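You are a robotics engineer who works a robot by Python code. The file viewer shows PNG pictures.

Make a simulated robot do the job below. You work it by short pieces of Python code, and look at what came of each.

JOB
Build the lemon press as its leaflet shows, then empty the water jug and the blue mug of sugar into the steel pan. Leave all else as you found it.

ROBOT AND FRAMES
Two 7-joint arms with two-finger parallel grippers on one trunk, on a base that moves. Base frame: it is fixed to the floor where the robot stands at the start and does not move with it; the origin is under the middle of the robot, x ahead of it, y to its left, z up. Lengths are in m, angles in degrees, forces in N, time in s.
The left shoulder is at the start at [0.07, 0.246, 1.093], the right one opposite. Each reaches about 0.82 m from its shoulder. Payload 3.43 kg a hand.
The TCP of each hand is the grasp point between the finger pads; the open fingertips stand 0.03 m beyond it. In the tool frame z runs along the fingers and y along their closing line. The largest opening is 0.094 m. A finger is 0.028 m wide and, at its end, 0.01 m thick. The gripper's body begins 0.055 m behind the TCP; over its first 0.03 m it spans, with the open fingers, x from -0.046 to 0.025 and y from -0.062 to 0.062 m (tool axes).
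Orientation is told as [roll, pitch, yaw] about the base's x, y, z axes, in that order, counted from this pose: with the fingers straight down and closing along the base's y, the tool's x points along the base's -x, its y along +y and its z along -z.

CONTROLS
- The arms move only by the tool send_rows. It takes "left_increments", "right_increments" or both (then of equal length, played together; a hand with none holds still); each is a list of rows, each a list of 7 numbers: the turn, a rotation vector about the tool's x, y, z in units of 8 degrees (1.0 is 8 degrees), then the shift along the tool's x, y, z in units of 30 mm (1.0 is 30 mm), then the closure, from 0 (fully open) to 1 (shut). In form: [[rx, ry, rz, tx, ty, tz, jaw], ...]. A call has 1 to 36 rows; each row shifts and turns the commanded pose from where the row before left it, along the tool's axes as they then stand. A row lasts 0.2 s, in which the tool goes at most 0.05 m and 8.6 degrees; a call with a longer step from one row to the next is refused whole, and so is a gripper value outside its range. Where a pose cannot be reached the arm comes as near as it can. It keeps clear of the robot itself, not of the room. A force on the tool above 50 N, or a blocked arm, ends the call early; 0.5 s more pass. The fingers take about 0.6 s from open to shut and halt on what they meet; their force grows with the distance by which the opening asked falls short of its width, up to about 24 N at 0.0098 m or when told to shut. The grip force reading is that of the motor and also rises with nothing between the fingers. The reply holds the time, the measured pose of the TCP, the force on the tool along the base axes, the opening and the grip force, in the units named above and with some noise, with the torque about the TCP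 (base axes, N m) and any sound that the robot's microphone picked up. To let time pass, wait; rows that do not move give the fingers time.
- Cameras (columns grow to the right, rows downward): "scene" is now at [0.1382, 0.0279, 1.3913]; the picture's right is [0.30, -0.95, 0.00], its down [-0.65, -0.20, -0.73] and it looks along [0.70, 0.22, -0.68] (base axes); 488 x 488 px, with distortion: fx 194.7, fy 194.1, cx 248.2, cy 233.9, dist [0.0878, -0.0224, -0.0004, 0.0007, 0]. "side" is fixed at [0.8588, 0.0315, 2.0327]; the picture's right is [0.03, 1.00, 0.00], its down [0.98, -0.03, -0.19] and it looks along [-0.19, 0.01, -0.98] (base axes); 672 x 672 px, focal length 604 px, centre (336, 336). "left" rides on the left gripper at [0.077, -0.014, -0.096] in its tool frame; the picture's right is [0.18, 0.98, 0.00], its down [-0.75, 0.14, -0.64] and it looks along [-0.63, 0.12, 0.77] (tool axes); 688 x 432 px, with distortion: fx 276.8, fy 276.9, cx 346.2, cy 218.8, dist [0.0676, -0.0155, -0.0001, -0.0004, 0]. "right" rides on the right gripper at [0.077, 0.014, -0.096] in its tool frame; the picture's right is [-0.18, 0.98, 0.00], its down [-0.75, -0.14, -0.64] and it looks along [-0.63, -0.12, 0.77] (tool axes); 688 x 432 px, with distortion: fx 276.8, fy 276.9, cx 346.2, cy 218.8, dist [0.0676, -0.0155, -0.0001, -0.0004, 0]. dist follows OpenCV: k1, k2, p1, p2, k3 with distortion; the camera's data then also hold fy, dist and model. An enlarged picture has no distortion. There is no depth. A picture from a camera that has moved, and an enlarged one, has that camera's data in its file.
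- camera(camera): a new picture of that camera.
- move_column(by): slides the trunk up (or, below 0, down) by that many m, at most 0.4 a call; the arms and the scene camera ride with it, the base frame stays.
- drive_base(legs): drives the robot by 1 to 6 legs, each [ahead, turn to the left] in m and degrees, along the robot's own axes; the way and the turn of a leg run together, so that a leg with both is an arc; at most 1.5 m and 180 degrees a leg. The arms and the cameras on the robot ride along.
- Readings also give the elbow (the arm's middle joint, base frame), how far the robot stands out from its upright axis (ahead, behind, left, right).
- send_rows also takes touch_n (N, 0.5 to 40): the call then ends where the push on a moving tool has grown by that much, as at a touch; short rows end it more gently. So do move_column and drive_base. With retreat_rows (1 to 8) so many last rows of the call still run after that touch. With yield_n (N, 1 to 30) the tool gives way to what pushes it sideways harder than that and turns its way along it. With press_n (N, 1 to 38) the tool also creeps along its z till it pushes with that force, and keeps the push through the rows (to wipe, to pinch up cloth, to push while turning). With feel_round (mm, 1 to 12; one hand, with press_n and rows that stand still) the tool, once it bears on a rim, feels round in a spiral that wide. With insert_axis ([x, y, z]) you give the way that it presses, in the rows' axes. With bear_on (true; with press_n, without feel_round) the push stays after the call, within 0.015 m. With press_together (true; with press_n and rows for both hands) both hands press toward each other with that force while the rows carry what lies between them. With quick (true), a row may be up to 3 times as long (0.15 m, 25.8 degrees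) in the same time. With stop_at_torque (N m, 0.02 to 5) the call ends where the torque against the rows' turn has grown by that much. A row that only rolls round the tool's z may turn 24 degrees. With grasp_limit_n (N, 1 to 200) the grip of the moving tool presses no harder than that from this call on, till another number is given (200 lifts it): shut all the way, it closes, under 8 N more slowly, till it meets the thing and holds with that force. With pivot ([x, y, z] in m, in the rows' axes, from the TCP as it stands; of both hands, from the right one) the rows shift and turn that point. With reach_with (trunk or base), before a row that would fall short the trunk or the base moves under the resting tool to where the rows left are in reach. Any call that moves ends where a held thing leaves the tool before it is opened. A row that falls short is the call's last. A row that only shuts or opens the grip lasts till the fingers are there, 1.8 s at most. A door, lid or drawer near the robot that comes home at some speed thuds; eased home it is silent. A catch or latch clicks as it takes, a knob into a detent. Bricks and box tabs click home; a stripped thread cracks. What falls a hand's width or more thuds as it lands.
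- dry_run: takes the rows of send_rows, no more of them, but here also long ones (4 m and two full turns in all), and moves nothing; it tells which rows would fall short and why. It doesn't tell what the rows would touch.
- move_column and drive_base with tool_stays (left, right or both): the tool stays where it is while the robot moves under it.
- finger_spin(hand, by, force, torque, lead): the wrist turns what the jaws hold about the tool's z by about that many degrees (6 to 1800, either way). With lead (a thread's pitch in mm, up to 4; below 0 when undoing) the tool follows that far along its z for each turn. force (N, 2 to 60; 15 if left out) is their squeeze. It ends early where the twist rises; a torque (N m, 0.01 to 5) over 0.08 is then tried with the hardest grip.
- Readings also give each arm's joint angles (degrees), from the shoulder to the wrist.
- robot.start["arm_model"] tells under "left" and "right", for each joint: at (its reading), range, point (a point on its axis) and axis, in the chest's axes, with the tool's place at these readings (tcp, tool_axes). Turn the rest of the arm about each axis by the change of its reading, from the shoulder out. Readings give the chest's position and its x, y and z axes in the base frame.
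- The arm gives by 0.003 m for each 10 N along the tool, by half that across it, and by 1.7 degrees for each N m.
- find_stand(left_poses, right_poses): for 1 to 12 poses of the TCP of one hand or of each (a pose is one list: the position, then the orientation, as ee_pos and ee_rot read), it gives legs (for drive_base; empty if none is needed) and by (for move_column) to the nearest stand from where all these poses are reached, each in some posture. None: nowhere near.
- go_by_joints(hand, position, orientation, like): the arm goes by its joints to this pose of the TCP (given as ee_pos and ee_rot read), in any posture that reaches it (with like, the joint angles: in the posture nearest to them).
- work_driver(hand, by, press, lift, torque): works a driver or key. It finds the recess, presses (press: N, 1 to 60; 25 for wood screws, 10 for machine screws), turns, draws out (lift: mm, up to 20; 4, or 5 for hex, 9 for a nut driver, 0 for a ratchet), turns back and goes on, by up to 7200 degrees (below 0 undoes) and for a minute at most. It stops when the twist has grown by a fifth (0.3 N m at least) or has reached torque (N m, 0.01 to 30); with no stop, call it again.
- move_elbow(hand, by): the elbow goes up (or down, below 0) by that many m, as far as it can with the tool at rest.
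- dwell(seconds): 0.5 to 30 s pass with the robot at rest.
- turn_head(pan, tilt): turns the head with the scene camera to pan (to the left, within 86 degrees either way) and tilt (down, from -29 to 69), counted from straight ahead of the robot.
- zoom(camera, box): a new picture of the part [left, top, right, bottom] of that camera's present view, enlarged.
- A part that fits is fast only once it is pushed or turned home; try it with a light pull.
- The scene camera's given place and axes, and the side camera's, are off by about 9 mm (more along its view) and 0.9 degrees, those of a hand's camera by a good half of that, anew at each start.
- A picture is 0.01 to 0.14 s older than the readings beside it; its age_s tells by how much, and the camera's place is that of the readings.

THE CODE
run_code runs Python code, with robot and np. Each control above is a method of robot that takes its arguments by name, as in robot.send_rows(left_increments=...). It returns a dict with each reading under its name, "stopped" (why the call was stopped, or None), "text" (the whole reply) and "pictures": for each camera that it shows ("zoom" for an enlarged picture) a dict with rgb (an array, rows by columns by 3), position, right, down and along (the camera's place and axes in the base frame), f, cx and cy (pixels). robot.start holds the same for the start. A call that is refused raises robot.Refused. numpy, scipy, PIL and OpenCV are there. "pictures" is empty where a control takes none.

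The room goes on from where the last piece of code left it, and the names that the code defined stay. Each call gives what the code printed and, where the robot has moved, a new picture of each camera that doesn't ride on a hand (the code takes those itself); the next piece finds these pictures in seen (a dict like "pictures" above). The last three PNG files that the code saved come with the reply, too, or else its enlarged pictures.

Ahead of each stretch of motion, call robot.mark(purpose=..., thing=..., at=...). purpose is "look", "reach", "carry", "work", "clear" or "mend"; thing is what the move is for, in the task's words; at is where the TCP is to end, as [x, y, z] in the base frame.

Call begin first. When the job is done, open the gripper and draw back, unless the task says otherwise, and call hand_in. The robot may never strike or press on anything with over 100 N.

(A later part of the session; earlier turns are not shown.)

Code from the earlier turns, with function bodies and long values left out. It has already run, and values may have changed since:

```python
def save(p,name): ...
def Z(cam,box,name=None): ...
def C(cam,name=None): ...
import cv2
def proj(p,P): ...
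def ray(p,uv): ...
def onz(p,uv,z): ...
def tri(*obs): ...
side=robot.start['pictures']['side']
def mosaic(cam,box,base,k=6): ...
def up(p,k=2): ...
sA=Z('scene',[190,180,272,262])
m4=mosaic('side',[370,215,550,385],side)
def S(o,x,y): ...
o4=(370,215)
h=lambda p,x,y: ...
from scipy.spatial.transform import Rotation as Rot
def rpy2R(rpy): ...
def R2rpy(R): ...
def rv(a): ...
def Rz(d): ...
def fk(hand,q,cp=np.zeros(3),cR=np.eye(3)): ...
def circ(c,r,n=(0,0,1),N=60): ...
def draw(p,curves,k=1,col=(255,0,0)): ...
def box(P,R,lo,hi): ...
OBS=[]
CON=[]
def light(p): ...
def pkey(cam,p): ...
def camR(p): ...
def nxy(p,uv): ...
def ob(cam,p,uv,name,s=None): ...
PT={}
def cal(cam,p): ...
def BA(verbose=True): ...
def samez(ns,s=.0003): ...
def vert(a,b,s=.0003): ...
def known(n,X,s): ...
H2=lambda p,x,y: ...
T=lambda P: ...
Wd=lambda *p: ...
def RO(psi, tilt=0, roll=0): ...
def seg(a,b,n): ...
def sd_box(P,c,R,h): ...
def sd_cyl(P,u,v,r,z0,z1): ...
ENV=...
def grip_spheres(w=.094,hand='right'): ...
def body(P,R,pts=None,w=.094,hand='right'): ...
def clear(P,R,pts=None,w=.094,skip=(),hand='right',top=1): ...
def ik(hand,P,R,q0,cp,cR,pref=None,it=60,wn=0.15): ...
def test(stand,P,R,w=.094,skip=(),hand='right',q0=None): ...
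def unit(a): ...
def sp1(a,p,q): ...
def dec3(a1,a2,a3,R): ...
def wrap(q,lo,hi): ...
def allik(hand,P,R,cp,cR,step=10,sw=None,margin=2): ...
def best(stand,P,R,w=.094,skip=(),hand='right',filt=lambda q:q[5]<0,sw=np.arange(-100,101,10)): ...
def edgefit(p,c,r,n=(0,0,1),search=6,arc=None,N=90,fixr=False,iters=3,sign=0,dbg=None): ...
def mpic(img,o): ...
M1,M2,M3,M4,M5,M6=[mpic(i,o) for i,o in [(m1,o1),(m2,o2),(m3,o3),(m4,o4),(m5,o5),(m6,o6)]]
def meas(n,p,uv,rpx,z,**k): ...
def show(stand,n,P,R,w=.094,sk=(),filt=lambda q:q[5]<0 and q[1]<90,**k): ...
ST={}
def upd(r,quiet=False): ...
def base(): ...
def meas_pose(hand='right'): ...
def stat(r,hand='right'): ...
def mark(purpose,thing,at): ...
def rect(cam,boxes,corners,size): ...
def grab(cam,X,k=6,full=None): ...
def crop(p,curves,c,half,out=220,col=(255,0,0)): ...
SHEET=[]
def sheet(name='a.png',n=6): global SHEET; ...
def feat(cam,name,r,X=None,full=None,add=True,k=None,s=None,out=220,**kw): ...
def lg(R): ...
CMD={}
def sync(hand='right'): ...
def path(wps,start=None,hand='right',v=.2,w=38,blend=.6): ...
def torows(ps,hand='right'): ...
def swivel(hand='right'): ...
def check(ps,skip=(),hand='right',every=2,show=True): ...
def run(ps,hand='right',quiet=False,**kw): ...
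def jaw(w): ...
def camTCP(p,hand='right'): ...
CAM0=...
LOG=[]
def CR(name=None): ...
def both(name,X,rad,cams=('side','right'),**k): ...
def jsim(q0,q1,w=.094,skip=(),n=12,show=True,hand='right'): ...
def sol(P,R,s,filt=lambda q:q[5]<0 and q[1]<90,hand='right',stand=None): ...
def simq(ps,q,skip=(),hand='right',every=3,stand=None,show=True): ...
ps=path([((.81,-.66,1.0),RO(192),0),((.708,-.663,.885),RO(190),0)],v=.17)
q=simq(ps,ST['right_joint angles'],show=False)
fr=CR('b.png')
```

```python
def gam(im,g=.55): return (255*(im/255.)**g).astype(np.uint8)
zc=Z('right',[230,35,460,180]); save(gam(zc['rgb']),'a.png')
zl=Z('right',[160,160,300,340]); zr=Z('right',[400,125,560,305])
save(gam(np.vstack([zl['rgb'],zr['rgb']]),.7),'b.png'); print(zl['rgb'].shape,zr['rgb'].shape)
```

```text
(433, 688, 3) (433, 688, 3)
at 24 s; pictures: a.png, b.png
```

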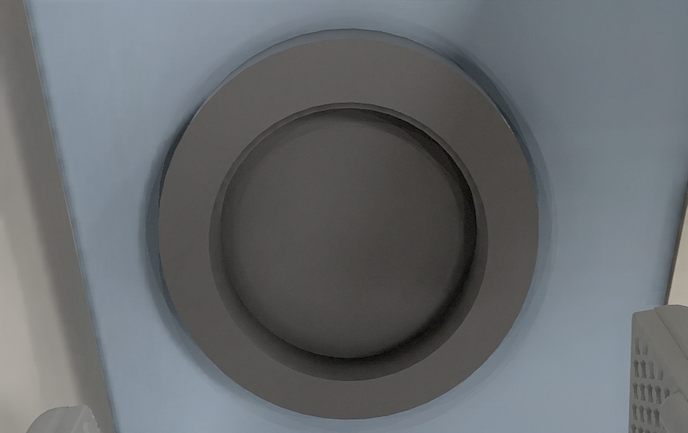

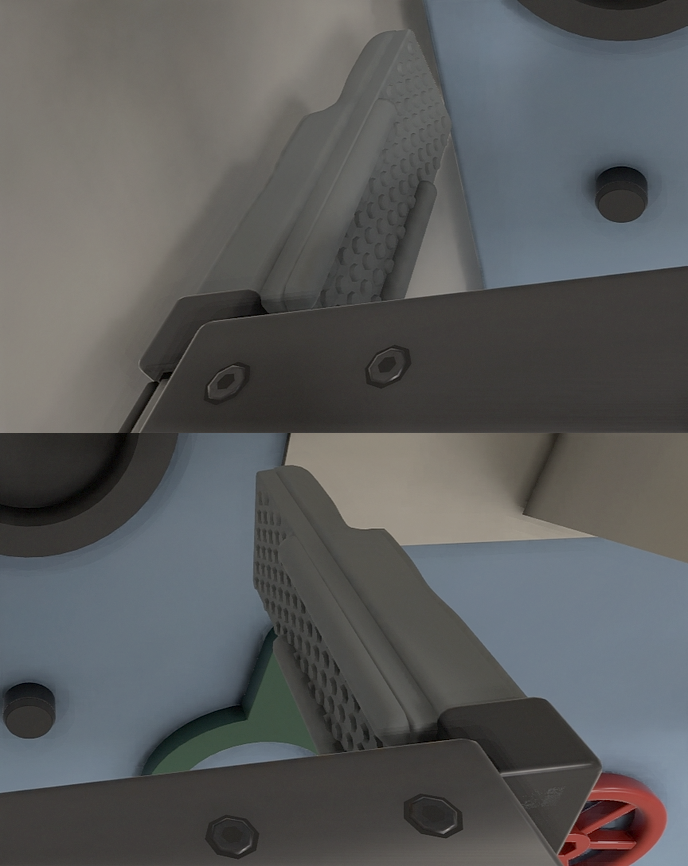

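```python
def toolpic(p,hand='right'):
    q=dict(p); q['position']=CAM0[hand][1].copy(); q['right'],q['down'],q['along']=CAM0[hand][0].T; return q
Rm=Rot.from_matrix([Rm_.T@R_ for _,R_,_,Rm_,_,_ in LOG]).mean().as_matrix(); print(np.degrees(lg(Rm)))
CAM0['right']=(Rm@CAM0['right'][0],np.array([.0774,.0137,-.096])); print(CAM0)
tl,tr=toolpic(zl),toolpic(zr)
for n,a,b,X in [('Tso',(227,384),(433,382),(.025,.037,-.062)),('Tsi',(388,367),(232,402),(.025,.02,-.062)),('Tff',(412,31),(257,39),(.013,.047,.03)),('Tfb',(450,128),(254,153),(-.013,.047,.03)),('Tbc',(203,322),(478,307),(.025,.045,-.055))]:
    s=.001 if n[1]=='s' else .002
    ob('right',tl,a,n+'-',s);ob('right',tr,b,n+'+',s); PT[n+'+']=np.array(X);PT[n+'-']=np.array(X)*[1,-1,1]
    CON.append(([n+'-',n+'+'],lambda p,q:(p*[1,-1,1]-q)/.0001))
known('Tff+',(.013,.047,.0295),(.001,.0005,.0005));known('Tfb+',(-.013,.047,.0295),(.001,.0005,.0005));CON.append((['Tff+','Tfb+'],lambda p,q:(p*[-1,1,1]-q)/.0004))
known('Tbc+',(.025,.045,-.055),(.001,.02,.001));CON.append((['Tso+','Tsi+'],lambda p,q:(p-q)[[0,2]]/.0001));known('Tso+',(.025,.037,-.062),(.001,.02,.02))
PT['coaster']=Wd(.7014,-.6634,.795)
feat('right','coaster',.032,full=fr,search=10,arc=[(-70,70),(110,250)]);feat('side','coaster',.032,X=onz(M2,(284,198),.795),full=side,search=4,arc=[(-100,100)],k=6)
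feat('right','coO',.0435,X=PT['coaster'],full=fr,search=8,add=False,arc=[(-110,110)])
PT['capnut']=Wd(.8229,-.661,.797)
feat('right','capnut',.0095,full=fr,search=10,add=False);feat('side','capnut',.0095,full=side,search=8,add=False)
sheet('a.png'); BA()
for n in ['coaster','Tso+','Tsi+','Tff+','Tfb+','Tbc+']: print(n,PT[n] if n[0]=='T' else T(PT[n]))
```

```text
[-0.0097  0.0016  0.0943]
{'right': (array([[-0.1845, -0.7532, -0.6314],
       [ 0.9828, -0.1415, -0.1184],
       [-0.0001, -0.6424,  0.7664]]), array([ 0.0774,  0.0137, -0.096 ]))}
right coaster [ 0.7009 -0.6655  0.795 ] d [-0.5 -2.1] D 63.3 e 0.39
side coaster [ 0.7017 -0.6652  0.795 ] d [ 0.2 -1. ] D 63.7 e 0.41
right coO [ 0.7003 -0.6655  0.795 ] d [-1.1 -2.1] D 87.2 e 0.16
right capnut [ 0.8223 -0.6613  0.797 ] d [-0.6 -0.3] D 17.7 e 1.12
side capnut [ 0.8235 -0.6623  0.797 ] d [ 0.6 -1.3] D 21.5 e 0.27
cost 29.4 n 96 bad []
side [-0.39 -0.27  0.6 ] [-7.6  1.6  6.7]
scene [-0.39  0.22 -0.6 ] [ 0.3 -2.   9.8]
left [0. 0. 0.] [0. 0. 0.]
right [ 0.45 -0.23 -0.15] [-1.2  1.7 -5.1]
coaster [ 0.7014 -0.6659  0.7931]
Tso+ [ 0.025   0.0388 -0.0634]
Tsi+ [ 0.0251  0.0213 -0.0634]
Tff+ [0.0138 0.0473 0.0294]
Tfb+ [-0.0138  0.0475  0.0293]
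Tbc+ [ 0.0243  0.0468 -0.0547]
at 24 s; pictures: a.png
```

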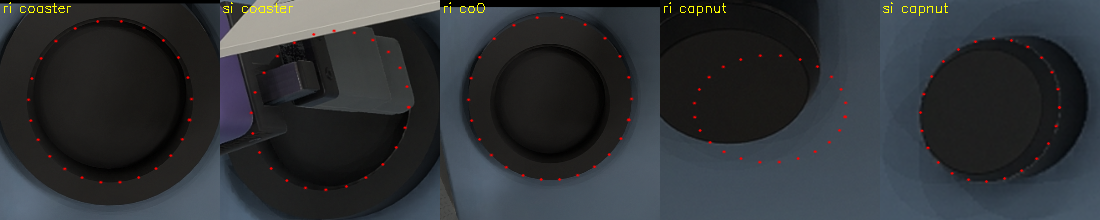

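```python
fs=C('scene'); ZT=.7805
PT['seat']=Wd(.6183,.1448,.806)
feat('side','seat',.050,full=side,search=4,k=6);feat('scene','seat',.050,full=fs,search=6,k=6,out=220,arc=[(-60,60)],fixr=True,add=False)
p=cal('scene',sA);p2=cal('scene',Z('scene',[60,265,141,346]))
save(np.hstack([draw(p,[circ(Wd(.6183,.1448,z),.045,N=90) for z in (.801,.806)],2)[776:,300:750],draw(p2,[circ(Wd(.6183,.1448,z),.045,N=90) for z in (.801,.806)],2)[200:400,300:850]]),'b.png')
sheet('a.png')
```

```text
side seat [0.6186 0.1447 0.806 ] d [ 0.3 -0.1] D 100.5 e 0.24
scene seat [0.6191 0.1448 0.806 ] d [ 0.8 -0. ] D 100.0 e 0.45
at 24 s; pictures: b.png, a.png
```

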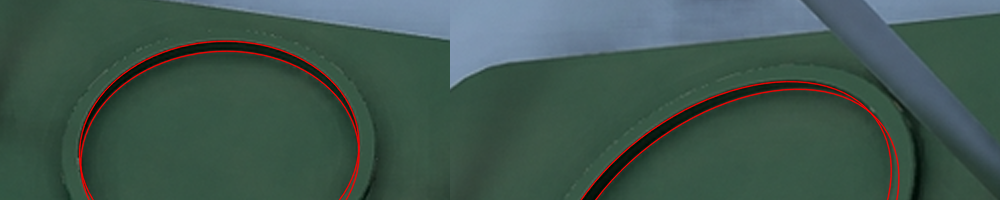

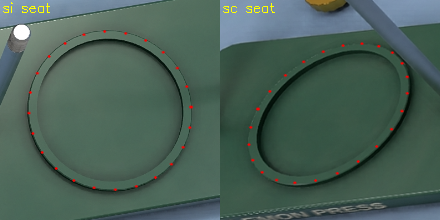

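```python
def hold(j,n=3,hand='right',**kw):
    P,R,_=CMD[hand]; return run([(P,R,j)]*n,hand,**kw)
run(path([((.7004,-.6655,.835),RO(190),0)],v=.12,blend=.4),quiet=True)
r=run(path([((.7004,-.6655,.816),None,0)],v=.03,blend=0),touch_n=5)
if not r['stopped']: r=hold(1,1)
fr=CR('b.png')
```

```text
t 27.0 stop: None | P [ 0.7016 -0.6665  0.8151] zax [ 0.002  0.    -1.   ] psi 190.2 F [-0.1 -0.6  0.1] w 0.0941 g 0.1 q [146  57 -48  97   0 -24 -29] base [ 0.136 -0.308  1.203] 37.6
    {"right joints allow a turn about the tool's z of": [240.0, -170.0]}
    err mm [ 1.2 -1.  -0.9] deg 0.27 swivel 3
t 27.8 stop: None | P [ 0.7017 -0.6664  0.815 ] zax [ 0.002  0.    -1.   ] psi 190.2 F [ 0.2 -0.5  1. ] w 0.0866 g 23.2 q [146  57 -48  97   0 -24 -29] base [ 0.136 -0.308  1.203] 37.6
    {'left_mean force': [0.37, 0.06, -0.07], 'right_mean force': [0.08, -0.06, 0.35], "right joints allow a turn about the tool's z of": [240.0, -170.0]}
    err mm [ 1.3 -0.9 -1. ] deg 0.27 swivel 3
camTCP [ 0.6995 -0.6678  0.8158] -meas(tool) [ 2.5 -1.  -0.8] [-0.07  0.11  0.08] -cmd [-0.9 -2.3 -0.2] [0.07 0.02 0.17]
at 28 s; pictures: scene, side, b.png
```

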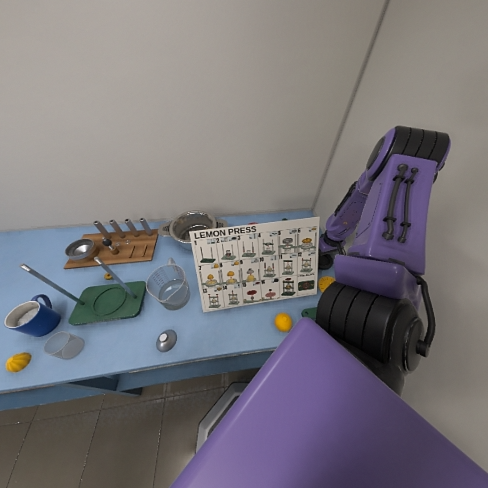

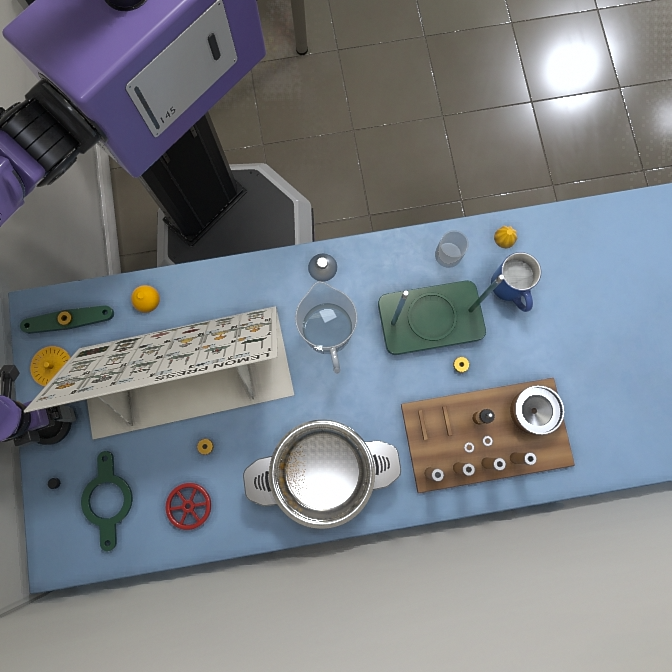

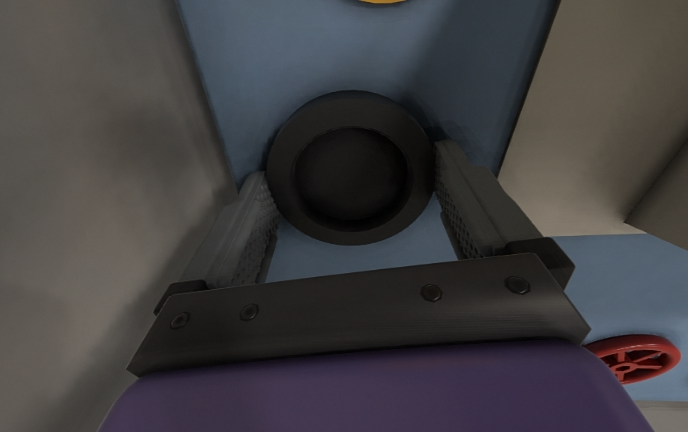

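```python
ENV['table']=lambda P:sd_box(P,np.array([.72,.4,ZT-.02]),np.eye(3),np.array([.31,1.13,.02]))
ENV['jug']=lambda P:np.minimum(sd_cyl(P,.612,-.066,.061,.78,.915),sd_cyl(P,.7,-.062,.02,.8,.915))
C0=np.array([.6184,.1448,0]); RR=np.array([.6183,.0630,0]); RL=np.array([.6183,.2265,0]); Zv=lambda z:np.array([0,0,z])
def turned(pose,d,c=None):
    c=base()[0] if c is None else c; return (c+Rz(d)@(pose[0]-c),Rz(d)@pose[1],pose[2])
ps=path([((.705,-.665,.88),None,1),((.81,-.66,1.0),RO(185),1),((.82,-.58,1.11),RO(165),1),((.789,-.414,1.125),RO(133),1)])
q=simq(ps,ST['right_joint angles'],every=4)
for stand in [(.136,-.308,90,1.203)]:
    p0=turned(ps[-1],stand[2]-37.6); print(p0[0])
    a=path([(C0+Zv(1.1),RO(183),1),(C0+Zv(.837),None,1)],start=p0); q1=simq(a,q,stand=stand,every=4)
    b=path([(C0+Zv(.9),None,0),((.488,.209,.93),RO(190),0),((.488,.209,.86),None,.3)],start=a[-1]); q1=simq(b,q1,stand=stand,skip=['glass'],every=4)
    c=path([((.488,.209,.93),None,.3),(C0+Zv(.93),RO(183),.3),(C0+Zv(.885),None,.3)],start=b[-1]); q1=simq(c,q1,stand=stand,skip=['glass'],every=4)
    for psi in (200,215):
        d=path([(C0+Zv(1.1),None,.3),((.80,.1,1.1),RO(psi,-30),.5),((.90,.07,.95),RO(psi,-55),.5),((.928,.08,.875),None,.5)],start=c[-1]); q2=simq(d,q1,stand=stand,skip=['glass','s1'],every=3)
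        e=path([((.928,.08,1.0),None,.78),((.75,.07,1.15),RO(200,-55),.78),(RR+Zv(1.15),RO(195,-55),.78),(RR+Zv(.885),None,.78)],start=d[-1]); q2=simq(e,q2,stand=stand,skip=['glass','s1'],every=3)
```

```text
3 [ 0.727 -0.664  0.902] [155  45 -55  99   5 -35 -25] e0.000 sw2 (0.032, 'leaf', 'hand')
   7 [ 0.808 -0.644  1.018] [154  36 -51  85  16 -60  -6] e0.000 sw0 (0.054, 'wallR', 'wrist')
   11 [ 0.813 -0.543  1.112] [154  18 -47  89  29 -72  26] e0.000 sw-8 (0.097, 'leaf', 'hand')
   15 [ 0.79  -0.421  1.124] [151   1 -41  96  41 -73  57] e0.000 sw-18 (0.089, 'leaf', 'hand')
   16 [ 0.789 -0.414  1.125] [151   0 -40  96  41 -74  59] e0.000 sw-19 (0.089, 'leaf', 'hand')
worst (0.027, 'leaf', 'wrist', 0) rows 17 maxerr 0.000 maxdq 9
[0.6182 0.1451 1.125 ]
   3 [0.618 0.145 1.035] [142   3 -37  99  42 -59  53] e0.000 sw-20 (0.055, 'rodL', 'hand')
   7 [0.618 0.145 0.891] [125  12 -30  95  43 -41  43] e0.000 sw-19 (0.025, 'rodL', 'hand')
   10 [0.618 0.145 0.837] [116  15 -26  90  44 -36  41] e0.000 sw-18 (0.023, 'rodR', 'fore')
worst (0.023, 'rodR', 'fore', 10) rows 11 maxerr 0.000 maxdq 6
   3 [0.593 0.158 0.901] [126   8 -28  96  43 -41  46] e0.000 sw-19 (0.013, 'rodL', 'hand')
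   7 [0.494 0.206 0.904] [124  -4 -21  94  45 -44  55] e0.000 sw-20 (0.057, 'mug', 'hand')
   10 [0.488 0.209 0.86 ] [118  -3 -20  90  45 -40  54] e0.000 sw-20 (0.06, 'mug', 'hand')
worst (0.013, 'rodL', 'hand', 3) rows 11 maxerr 0.000 maxdq 4
   3 [0.514 0.196 0.924] [128  -2 -23  96  44 -45  54] e0.000 sw-20 (0.054, 'rodL', 'hand')
   7 [0.614 0.147 0.906] [127  10 -30  96  43 -42  45] e0.000 sw-19 (0.022, 'rodL', 'hand')
   9 [0.618 0.145 0.885] [124  12 -29  95  43 -40  43] e0.000 sw-18 (0.025, 'rodL', 'hand')
worst (0.016, 'rodL', 'hand', 6) rows 10 maxerr 0.000 maxdq 4
   2 [0.618 0.145 0.944] [132   8 -33  98  42 -47  47] e0.000 sw-19 (0.025, 'rodL', 'hand')
   5 [0.621 0.144 1.059] [145   2 -39  99  41 -62  55] e0.000 sw-20 (0.031, 'rodL', 'hand')
   8 [0.695 0.126 1.1  ] [147   2 -46  99  34 -55  43] e0.000 sw-22 (0.078, 'rodR', 'hand')
   11 [0.8   0.099 1.083] [146  10 -51 100  24 -26  19] e0.000 sw-20 (0.078, 'rodR', 'hand')
   14 [0.869 0.079 0.996] [137  26 -47  99  16  11   5] e0.000 sw-17 (0.09, 'rodR', 'wrist')
   17 [0.919 0.077 0.9  ] [117  40 -35  83  11  27   2] e0.000 sw-17 (0.008, 's2', 'hand')
   19 [0.928 0.08  0.875] [110  42 -31  77  12  26   2] e0.000 sw-18 (0.008, 's2', 'hand')
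worst (0.008, 's2', 'hand', 17) rows 20 maxerr 0.000 maxdq 13
   2 [0.928 0.08  0.935] [123  39 -39  84  12  23   2] e0.000 sw-17 (0.023, 's2', 'hand')
   5 [0.887 0.078 1.034] [139  24 -49 100  14  18   2] e0.000 sw-17 (0.104, 'rodR', 'wrist')
   8 [0.796 0.073 1.111] [149   2 -51 119  21  12   4] e0.000 sw-22 (0.052, 'rodR', 'hand')
   11 [0.691 0.067 1.15 ] [157 -21 -44 132  94   7 -53] e0.000 sw-31 (0.092, 'rodR', 'hand')
   14 [0.62  0.063 1.102] [161 -22 -25 139  89  23 -43] e0.000 sw-27 (0.033, 'rodR', 'hand')
   17 [0.618 0.063 0.984] [137 -15 -22 135  55  34  -1] e0.000 sw-28 (0.004, 'rodR', 'hand')
   20 [0.618 0.063 0.893] [118  -9 -19 126  48  43   7] e0.000 sw-27 (0.004, 'rodR', 'hand')
   21 [0.618 0.063 0.885] [117  -9 -19 125  48  44   8] e0.000 sw-27 (0.004, 'rodR', 'hand')
worst (0.004, 'rodR', 'hand', 16) rows 22 maxerr 0.000 maxdq 64
   2 [0.618 0.145 0.944] [132   8 -33  98  42 -47  47] e0.000 sw-19 (0.025, 'rodL', 'hand')
   5 [0.62  0.144 1.059] [145   2 -39  99  41 -63  55] e0.000 sw-20 (0.031, 'rodL', 'hand')
   8 [0.682 0.129 1.1  ] [149   3 -44  99  34 -56  40] e0.000 sw-19 (0.069, 'rodR', 'hand')
   11 [0.774 0.106 1.097] [154  12 -49 101  23 -32  10] e0.000 sw-12 (0.095, 'rodR', 'hand')
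   14 [0.847 0.086 1.029] [156  31 -48 102  11   3 -13] e0.000 sw1 (0.094, 'rodR', 'hand')
   17 [0.906 0.075 0.929] [151  58 -41  90  -7  28 -25] e0.000 sw15 (0.027, 's2', 'hand')
   20 [0.928 0.08  0.875] [138  70 -25  78  -9  28 -31] e0.000 sw22 (0.003, 's2', 'hand')
worst (0.003, 's2', 'hand', 19) rows 21 maxerr 0.000 maxdq 13
   2 [0.928 0.08  0.935] [151  60 -40  85  -7  25 -25] e0.000 sw17 (0.022, 's2', 'hand')
   5 [0.887 0.078 1.034] [159  38 -49 101   5  22 -20] e0.000 sw6 (0.118, 'jug', 'hand')
   8 [0.796 0.073 1.111] [157   9 -49 120  27  17 -15] e0.000 sw-11 (0.056, 'rodR', 'hand')
   11 [0.691 0.067 1.15 ] [157 -21 -43 133  93   7 -53] e0.000 sw-31 (0.092, 'rodR', 'hand')
   14 [0.62  0.063 1.102] [161 -22 -25 139  89  23 -43] e0.000 sw-27 (0.033, 'rodR', 'hand')
   17 [0.618 0.063 0.984] [137 -15 -22 135  55  34  -1] e0.000 sw-28 (0.004, 'rodR', 'hand')
   20 [0.618 0.063 0.893] [118  -9 -19 126  48  43   7] e0.000 sw-27 (0.004, 'rodR', 'hand')
   21 [0.618 0.063 0.885] [117  -9 -19 125  48  44   8] e0.000 sw-27 (0.004, 'rodR', 'hand')
worst (0.003, 's2', 'hand', 0) rows 22 maxerr 0.000 maxdq 48
at 28 s; pictures: none, as the robot has not moved
```

```python
def drive(legs,**k):
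    r=upd(robot.drive_base(legs=legs,**k)); sync(); return r
def fuse(p,wp=1.):
    P,R=camTCP(p); Pm,Rm=meas_pose(); Pc,Rc,j=CMD['right']
    CMD['right']=[(P+Pm+wp*Pc)/(2+wp),Rot.from_matrix([R,Rm,Rc]).mean(weights=[1,1,wp]).as_matrix(),j]
def look(name=None,wp=1.):
    global fr
    fr=C('right',name); P,R=camTCP(fr); Pm,Rm=meas_pose(); Pc,Rc,_=CMD['right']; LOG.append((P,R,Pm,Rm,Pc,Rc))
    print('cam-cmd',((P-Pc)*1000).round(1),np.degrees(lg(R@Rc.T)).round(2),'meas-cmd',((Pm-Pc)*1000).round(1),np.degrees(lg(Rm@Rc.T)).round(2)); fuse(fr,wp); return fr
mark('carry','black coaster',C0+Zv(.837))
r=run(ps)
if not r['stopped'] and ST['right_width']>.08:
    drive([[0,52.4]])
    r=run(path([(C0+Zv(1.1),RO(183),1),(C0+Zv(.885),None,1)]))
    look('b.png')
```

```text
t 31.7 stop: None | P [ 0.7906 -0.4144  1.1247] zax [-0.006  0.001 -1.   ] psi 133.1 F [-0.7 -0.2 -0.3] w 0.0866 g 23.9 q [151   1 -40  95  41 -74  60] base [ 0.136 -0.308  1.203] 37.6
    {"right joints allow a turn about the tool's z of": [120.0, -270.0]}
    err mm [ 1.6 -0.4 -0.3] deg 0.36 swivel -18
t 34.7 stop: None | P [0.6181 0.1457 1.124 ] zax [-0.003 -0.002 -1.   ] psi 185.5 F [-0.3  0.4  0. ] w 0.0866 g 24.0 q [151   1 -40  95  41 -74  59] base [ 0.136 -0.308  1.203] 90.2
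t 36.9 stop: None | P [0.6193 0.1452 0.8854] zax [ 0.002  0.    -1.   ] psi 182.8 F [ 0.1 -0.3 -1.3] w 0.0866 g 23.9 q [124  13 -29  94  42 -40  44] base [ 0.136 -0.308  1.203] 90.2
    {"right joints allow a turn about the tool's z of": [140.0, -290.0]}
    err mm [0.9 0.4 0.4] deg 0.18 swivel -18
cam-cmd [-1.1  0.5  0.7] [ 0.04 -0.02 -0.11] meas-cmd [0.9 0.4 0.4] [ 0.01 -0.1  -0.15]
at 37 s; pictures: scene, side, b.png
```

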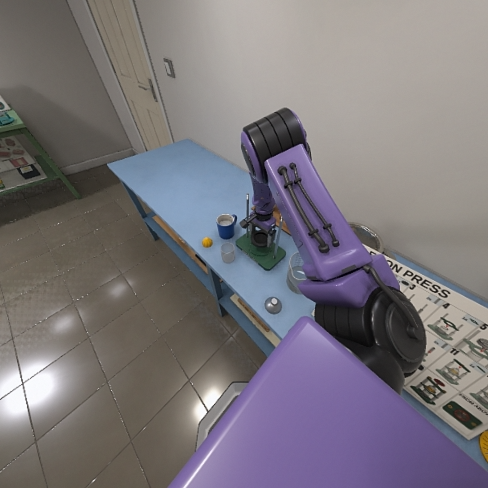

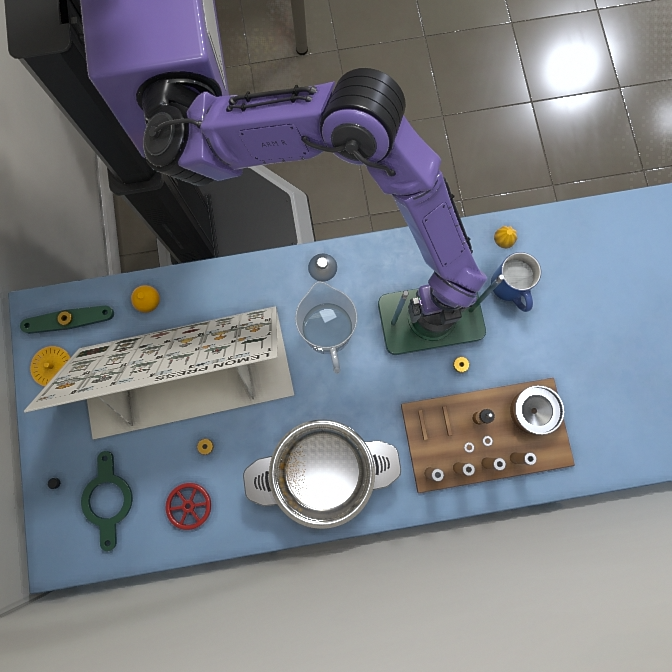

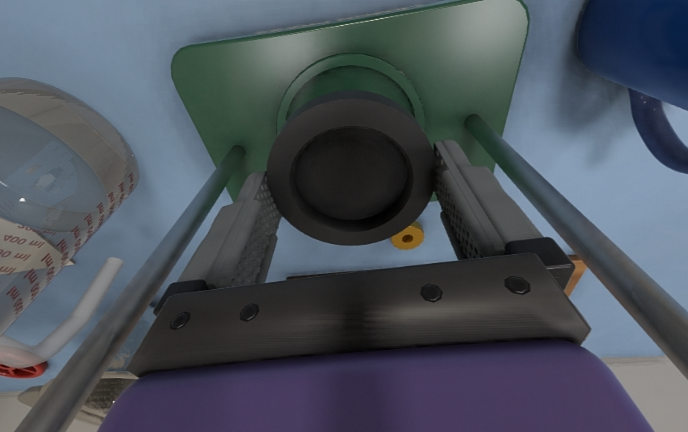

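```python
def camT(): 
    P,R=camTCP(fr); return P,R
Pc,Rc=camT()
h1,_=feat('right','held',.044,X=Wd(Pc+Rc@[0,0,.0225]),full=fr,search=8,add=False,arc=[(-70,70),(100,125),(235,260)])
h2,_=feat('right','heldI',.032,X=Wd(Pc+Rc@[0,0,.0225]),full=fr,search=6,add=False,arc=[(-70,70),(110,250)])
s1,_=feat('right','seat',.0502,full=fr,search=6,arc=[(105,255)],fixr=True)
s2,_=feat('right','seatI',.045,X=PT['seat'],full=fr,search=5,arc=[(105,255)],add=False,fixr=True)
feat('right','nut1',.00525,full=fr,search=12)
feat('side','nut1',.00525,full=side,search=6)
sheet('a.png'); print('seat-held',T(s1-h1)*1000,T(s2-h2)*1000, 'held in tool',Rc.T@(T(h1)-Pc))
```

```text
right held [0.6167 0.1454 0.8632] d [-0.5  0.1] D 87.6 e 0.17
right heldI [0.6172 0.1455 0.8632] d [-0.1  0.2] D 63.9 e 0.40
right seat [0.6173 0.1454 0.806 ] d [-1.   0.6] D 100.4 e 0.41
right seatI [0.6179 0.145  0.806 ] d [-0.4  0.2] D 90.0 e 0.67
right nut1 [0.7239 0.186  0.7969] d [-2.   0.4] D 10.6 e 0.32
side nut1 [0.726  0.1859 0.7969] d [0.1 0.2] D 10.5 e 0.24
seat-held [  0.557    0.0414 -57.2141] [  0.7038  -0.4987 -57.2141] held in tool [0.0005 0.0001 0.0225]
at 37 s; pictures: a.png
```

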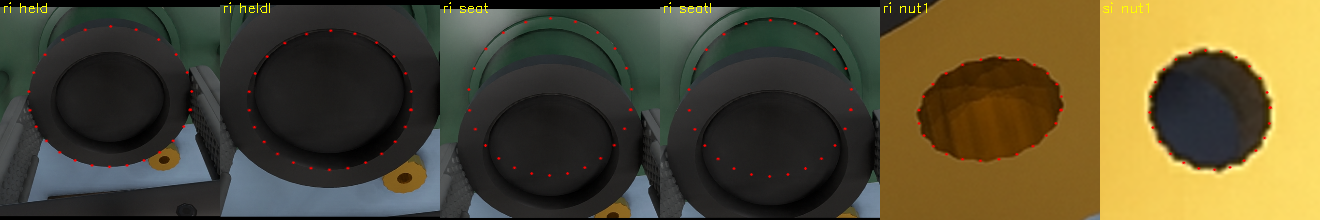

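```python
def down(dz_fast,dz_slow,dxy=(0,0),touch=4,v=.02,R=None,vf=.1):
    P=CMD['right'][0]+np.r_[dxy,0]
    if dz_fast>0: run(path([(P-Zv(dz_fast),R,None)],v=vf,blend=.3),quiet=True)
    return run(path([(P-Zv(dz_fast+dz_slow),R,None)],v=v,blend=0),touch_n=touch)
r=down(.040,.014,(.0006,-.0002))
look('b.png')
```

```text
t 39.8 stop: stopped in row 4 (right hand): the force on the tool changed by as much as was asked; the commanded pose now lies on the row's line, as far along as the tool got | P [0.619  0.1452 0.835 ] zax [ 0.003  0.002 -1.   ] psi 182.8 F [ 0.9 -0.2 -0.1] w 0.0866 g 23.8 q [116  16 -26  90  42 -36  42] base [ 0.135 -0.308  1.204] 90.2
    {"right joints allow a turn about the tool's z of": [140.0, -280.0], 'stopped in row 4 (right hand)': "the force on the tool changed by as much as was asked; the commanded pose now lies on the row's line, as far along as the tool got"}
    err mm [0.1 0.3 3.6] deg 0.25 swivel -17
    resynced
cam-cmd [-0.3 -0.1  0. ] [-0.01  0.11  0.03] meas-cmd [0. 0. 0.] [0. 0. 0.]
at 40 s; pictures: scene, side, b.png
```

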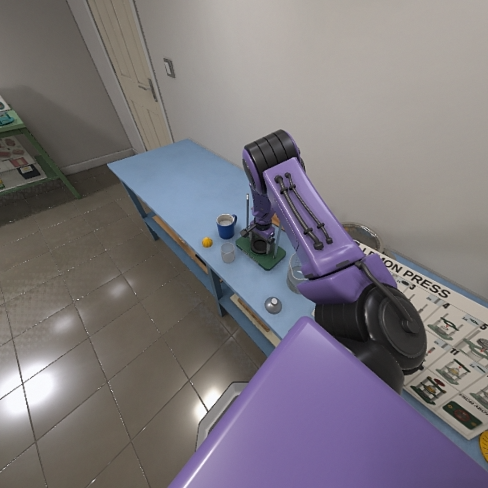

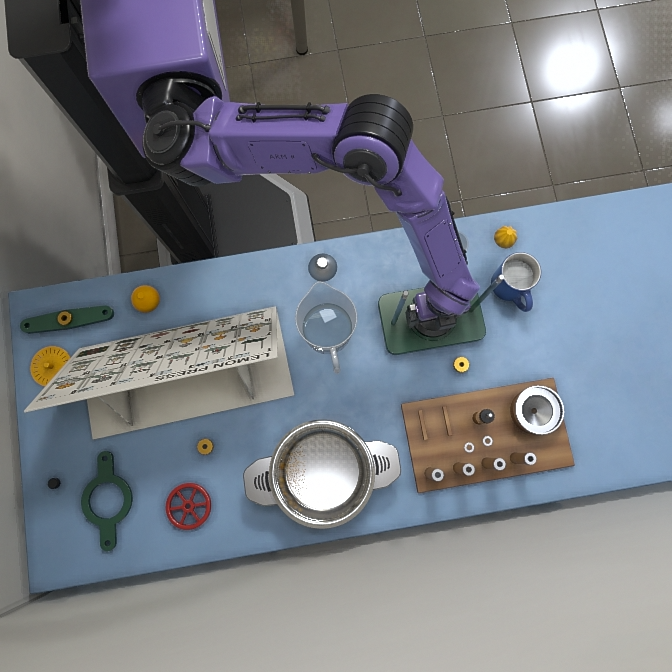

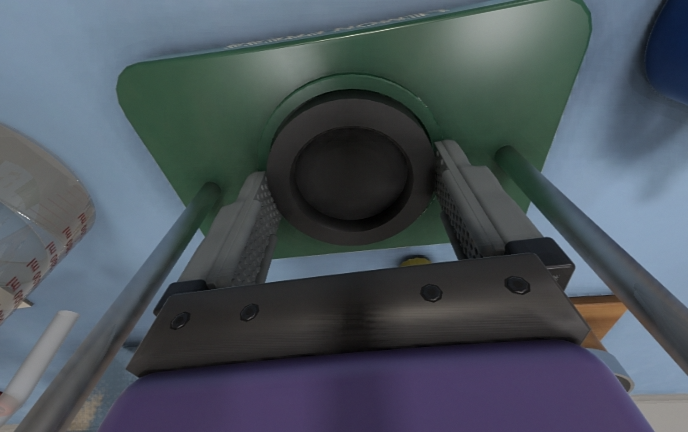

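```python
mark('clear','black coaster',C0+Zv(.89))
hold(0,1,quiet=True)
mark('reach','glass',(.488,.209,.85))
ps=path([(C0+Zv(.9),None,0),((.55,.155,.91),RO(185),0),((.488,.209,.895),RO(185),.05)],v=.17)
simq(ps,ST['right_joint angles'],show=False)
run(ps); look('b.png')
PT['glass']=Wd(.488,.209,.855)
feat('right','glass',.0288,full=fr,search=10,out=330);
q_=mpic(m4,o4); c,rr,e=edgefit(q_,onz(q_,(507,173),.855),.0288,search=3); ob('side',side,proj(cal('side',side),c)[0],'glass'); print(T(c),rr)
fs=C('scene');feat('scene','glass',.0288,full=fs,search=5,out=330,k=6)
sheet('a.png'); BA(); print(T(PT['glass']))
```

```text
worst (0.011, 'rodL', 'hand', 2) rows 10 maxerr 0.000 maxdq 4
t 42.6 stop: None | P [0.4872 0.2077 0.8947] zax [-0.003 -0.007 -1.   ] psi 185.5 F [ 0.5 -0.6 -0.3] w 0.0898 g 0.0 q [123  -3 -20  92  43 -44  61] base [ 0.134 -0.308  1.204] 90.2
    {"right joints allow a turn about the tool's z of": [120.0, -300.0]}
    err mm [-0.8 -1.3 -0.3] deg 0.63 swivel -19
cam-cmd [-0.9 -0.7  0.2] [-0.52  0.26  0.39] meas-cmd [-0.8 -1.3 -0.3] [-0.42  0.16  0.45]
right glass [0.4869 0.2102 0.855 ] d [-1.1  1.2] D 55.3 e 0.89
[0.4877 0.2092 0.855 ] 0.028886878095767395
scene glass [0.4867 0.2074 0.855 ] d [-1.3 -1.6] D 54.6 e 0.27
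cost 30.8 n 103 bad []
side [-0.39 -0.28  0.59] [-7.3  1.6  6.6]
scene [-0.4   0.2  -0.62] [ 0.2 -2.1  9.8]
left [0. 0. 0.] [ 0. -0. -0.]
right [ 0.5  -0.23 -0.17] [-1.3  2.  -5. ]
[0.4875 0.2098 0.8538]
at 43 s; pictures: scene, side, b.png, a.png
```

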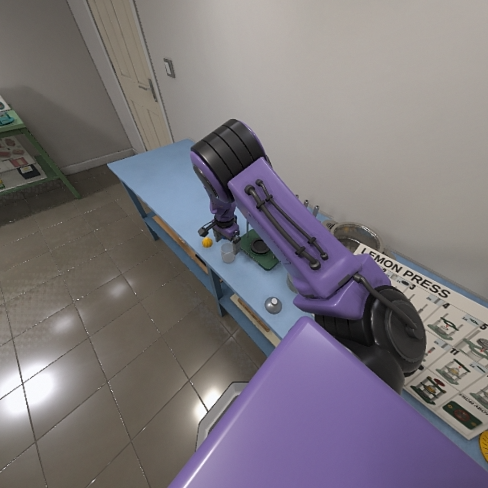

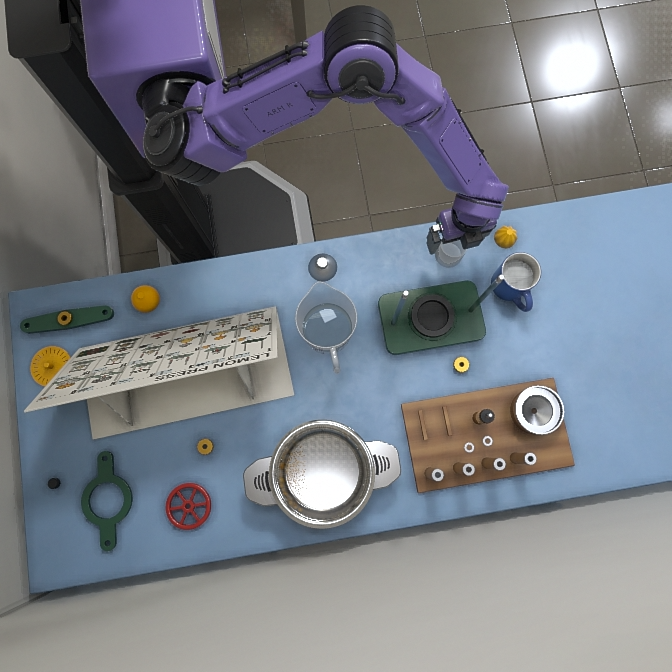

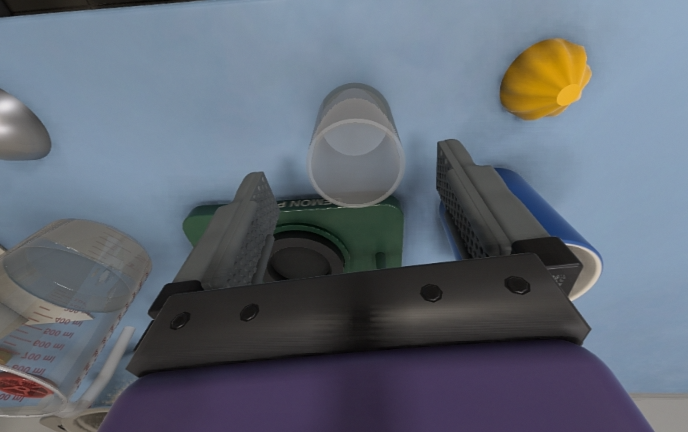

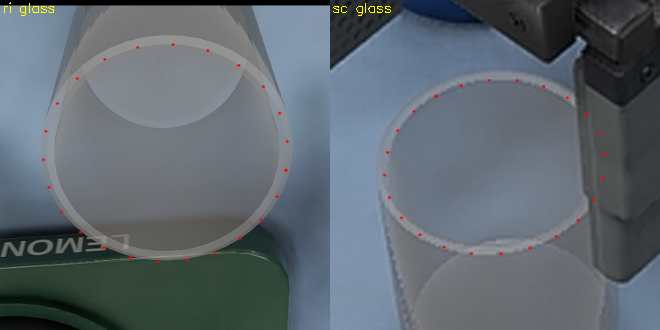

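```python
OBS[:]=[o for o in OBS if o[5]!='glass']
cc,_=feat('side','co',.044,X=Wd(C0+Zv(.813)),full=side,search=4,add=False,k=6,arc=[(-100,60)])
cc2,_=feat('side','coI',.032,X=Wd(C0+Zv(.813)),full=side,search=4,add=False,k=6)
run(path([((.4877,.2095,.848),RO(185),.2)],v=.1,blend=.4),quiet=True)
hold(jaw(.050),1)
mark('carry','glass',C0+Zv(.873))
run(path([((.4877,.2095,.895),None,None),((.55,.15,.90),RO(183),None),(C0+Zv(.897),None,None)],v=.15))
look('b.png')
Pc,Rc=camT()
feat('right','gO',.0288,X=Wd(Pc+Rc@[0,0,-.006]),full=fr,search=6,add=False,sign=-1,out=330,arc=[(-60,60),(120,240)]);
SHEET[:2]=[cv2.resize(x,(330,330)) for x in SHEET[:2]]
sheet('a.png')
```

```text
side co [0.6181 0.1452 0.813 ] d [-0.3  0.4] D 88.0 e 0.21
side coI [0.6181 0.1453 0.813 ] d [-0.3  0.5] D 64.8 e 0.24
t 44.9 stop: None | P [0.487  0.2104 0.8496] zax [ 0.    -0.002 -1.   ] psi 184.9 F [0.3 0.7 1.1] w 0.0575 g 18.8 q [116  -2 -19  88  43 -39  60] base [ 0.135 -0.308  1.204] 90.2
    {'left_mean force': [-0.17, 0.11, 0.17], 'right_mean force': [-0.04, 0.05, 0.25], "right joints allow a turn about the tool's z of": [120.0, -300.0]}
    err mm [-0.7  0.9  1.6] deg 0.11 swivel -19
t 47.5 stop: None | P [0.6183 0.1442 0.898 ] zax [ 0.002  0.004 -1.   ] psi 183.3 F [-0.3 -0.2 -0.5] w 0.0575 g 18.6 q [126  13 -29  95  40 -40  45] base [ 0.135 -0.309  1.205] 90.2
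    {"right joints allow a turn about the tool's z of": [140.0, -290.0]}
    err mm [-0.1 -0.6  1. ] deg 0.34 swivel -17
cam-cmd [-1.4 -0.5  0.8] [0.19 0.05 0.09] meas-cmd [-0.1 -0.6  1. ] [ 0.21 -0.09  0.25]
right gO [0.6161 0.1446 0.9038] d [-0.9  0.3] D 57.6 e 0.80
at 47 s; pictures: scene, side, b.png, a.png
```

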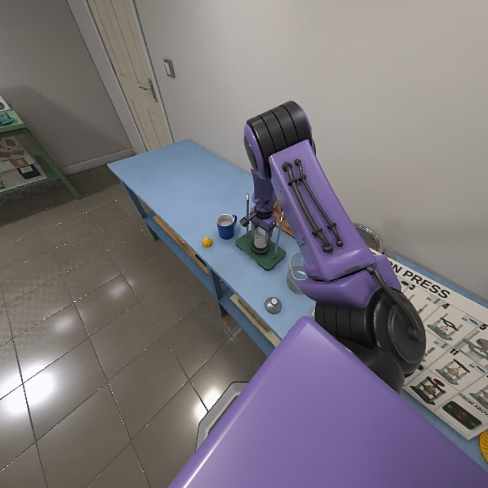

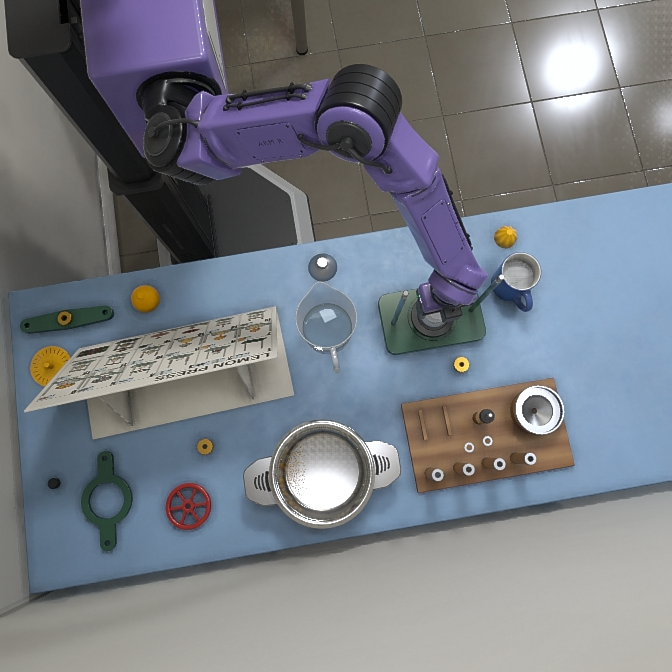

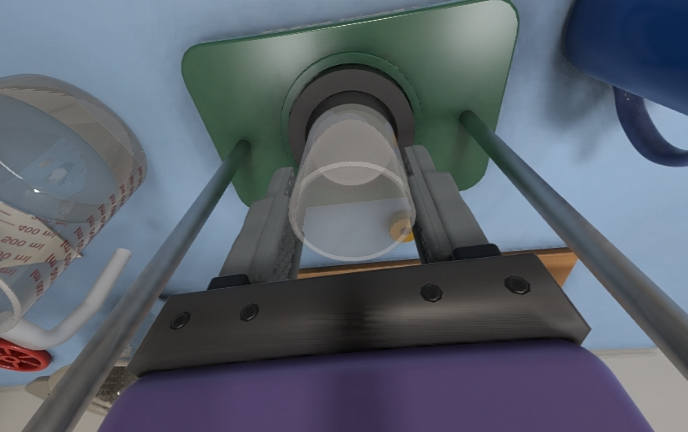

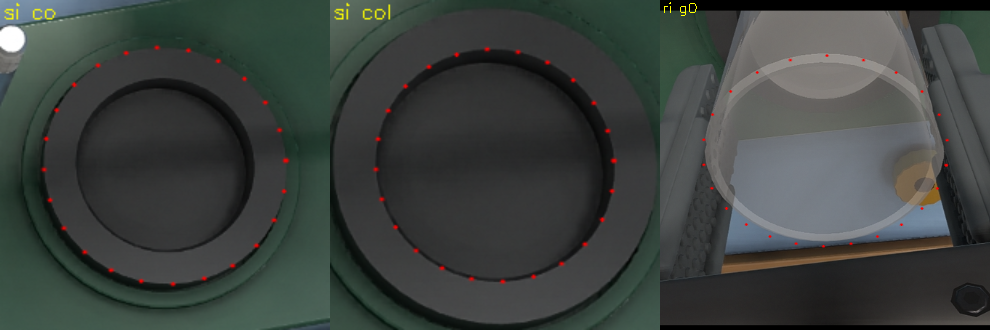

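```python
P=CMD['right'][0]; r=down(.012,.020,np.array([.6184,.1452])-P[:2])
print(r['right_force'])
```

```text
t 50.0 stop: stopped in row 5 (right hand): the force on the tool changed by as much as was asked; the commanded pose now lies on the row's line, as far along as the tool got | P [0.6182 0.146  0.8732] zax [-0.002 -0.    -1.   ] psi 183.1 F [0.4 0.6 0.7] w 0.0575 g 19.1 q [122  15 -27  93  40 -38  44] base [ 0.135 -0.309  1.204] 90.2
    {"right joints allow a turn about the tool's z of": [140.0, -290.0], 'stopped in row 5 (right hand)': "the force on the tool changed by as much as was asked; the commanded pose now lies on the row's line, as far along as the tool got"}
    err mm [-0.2  0.8  7.6] deg 0.19 swivel -16
    resynced
[0.3, 0.6, 0.7]
at 50 s; pictures: scene, side
```

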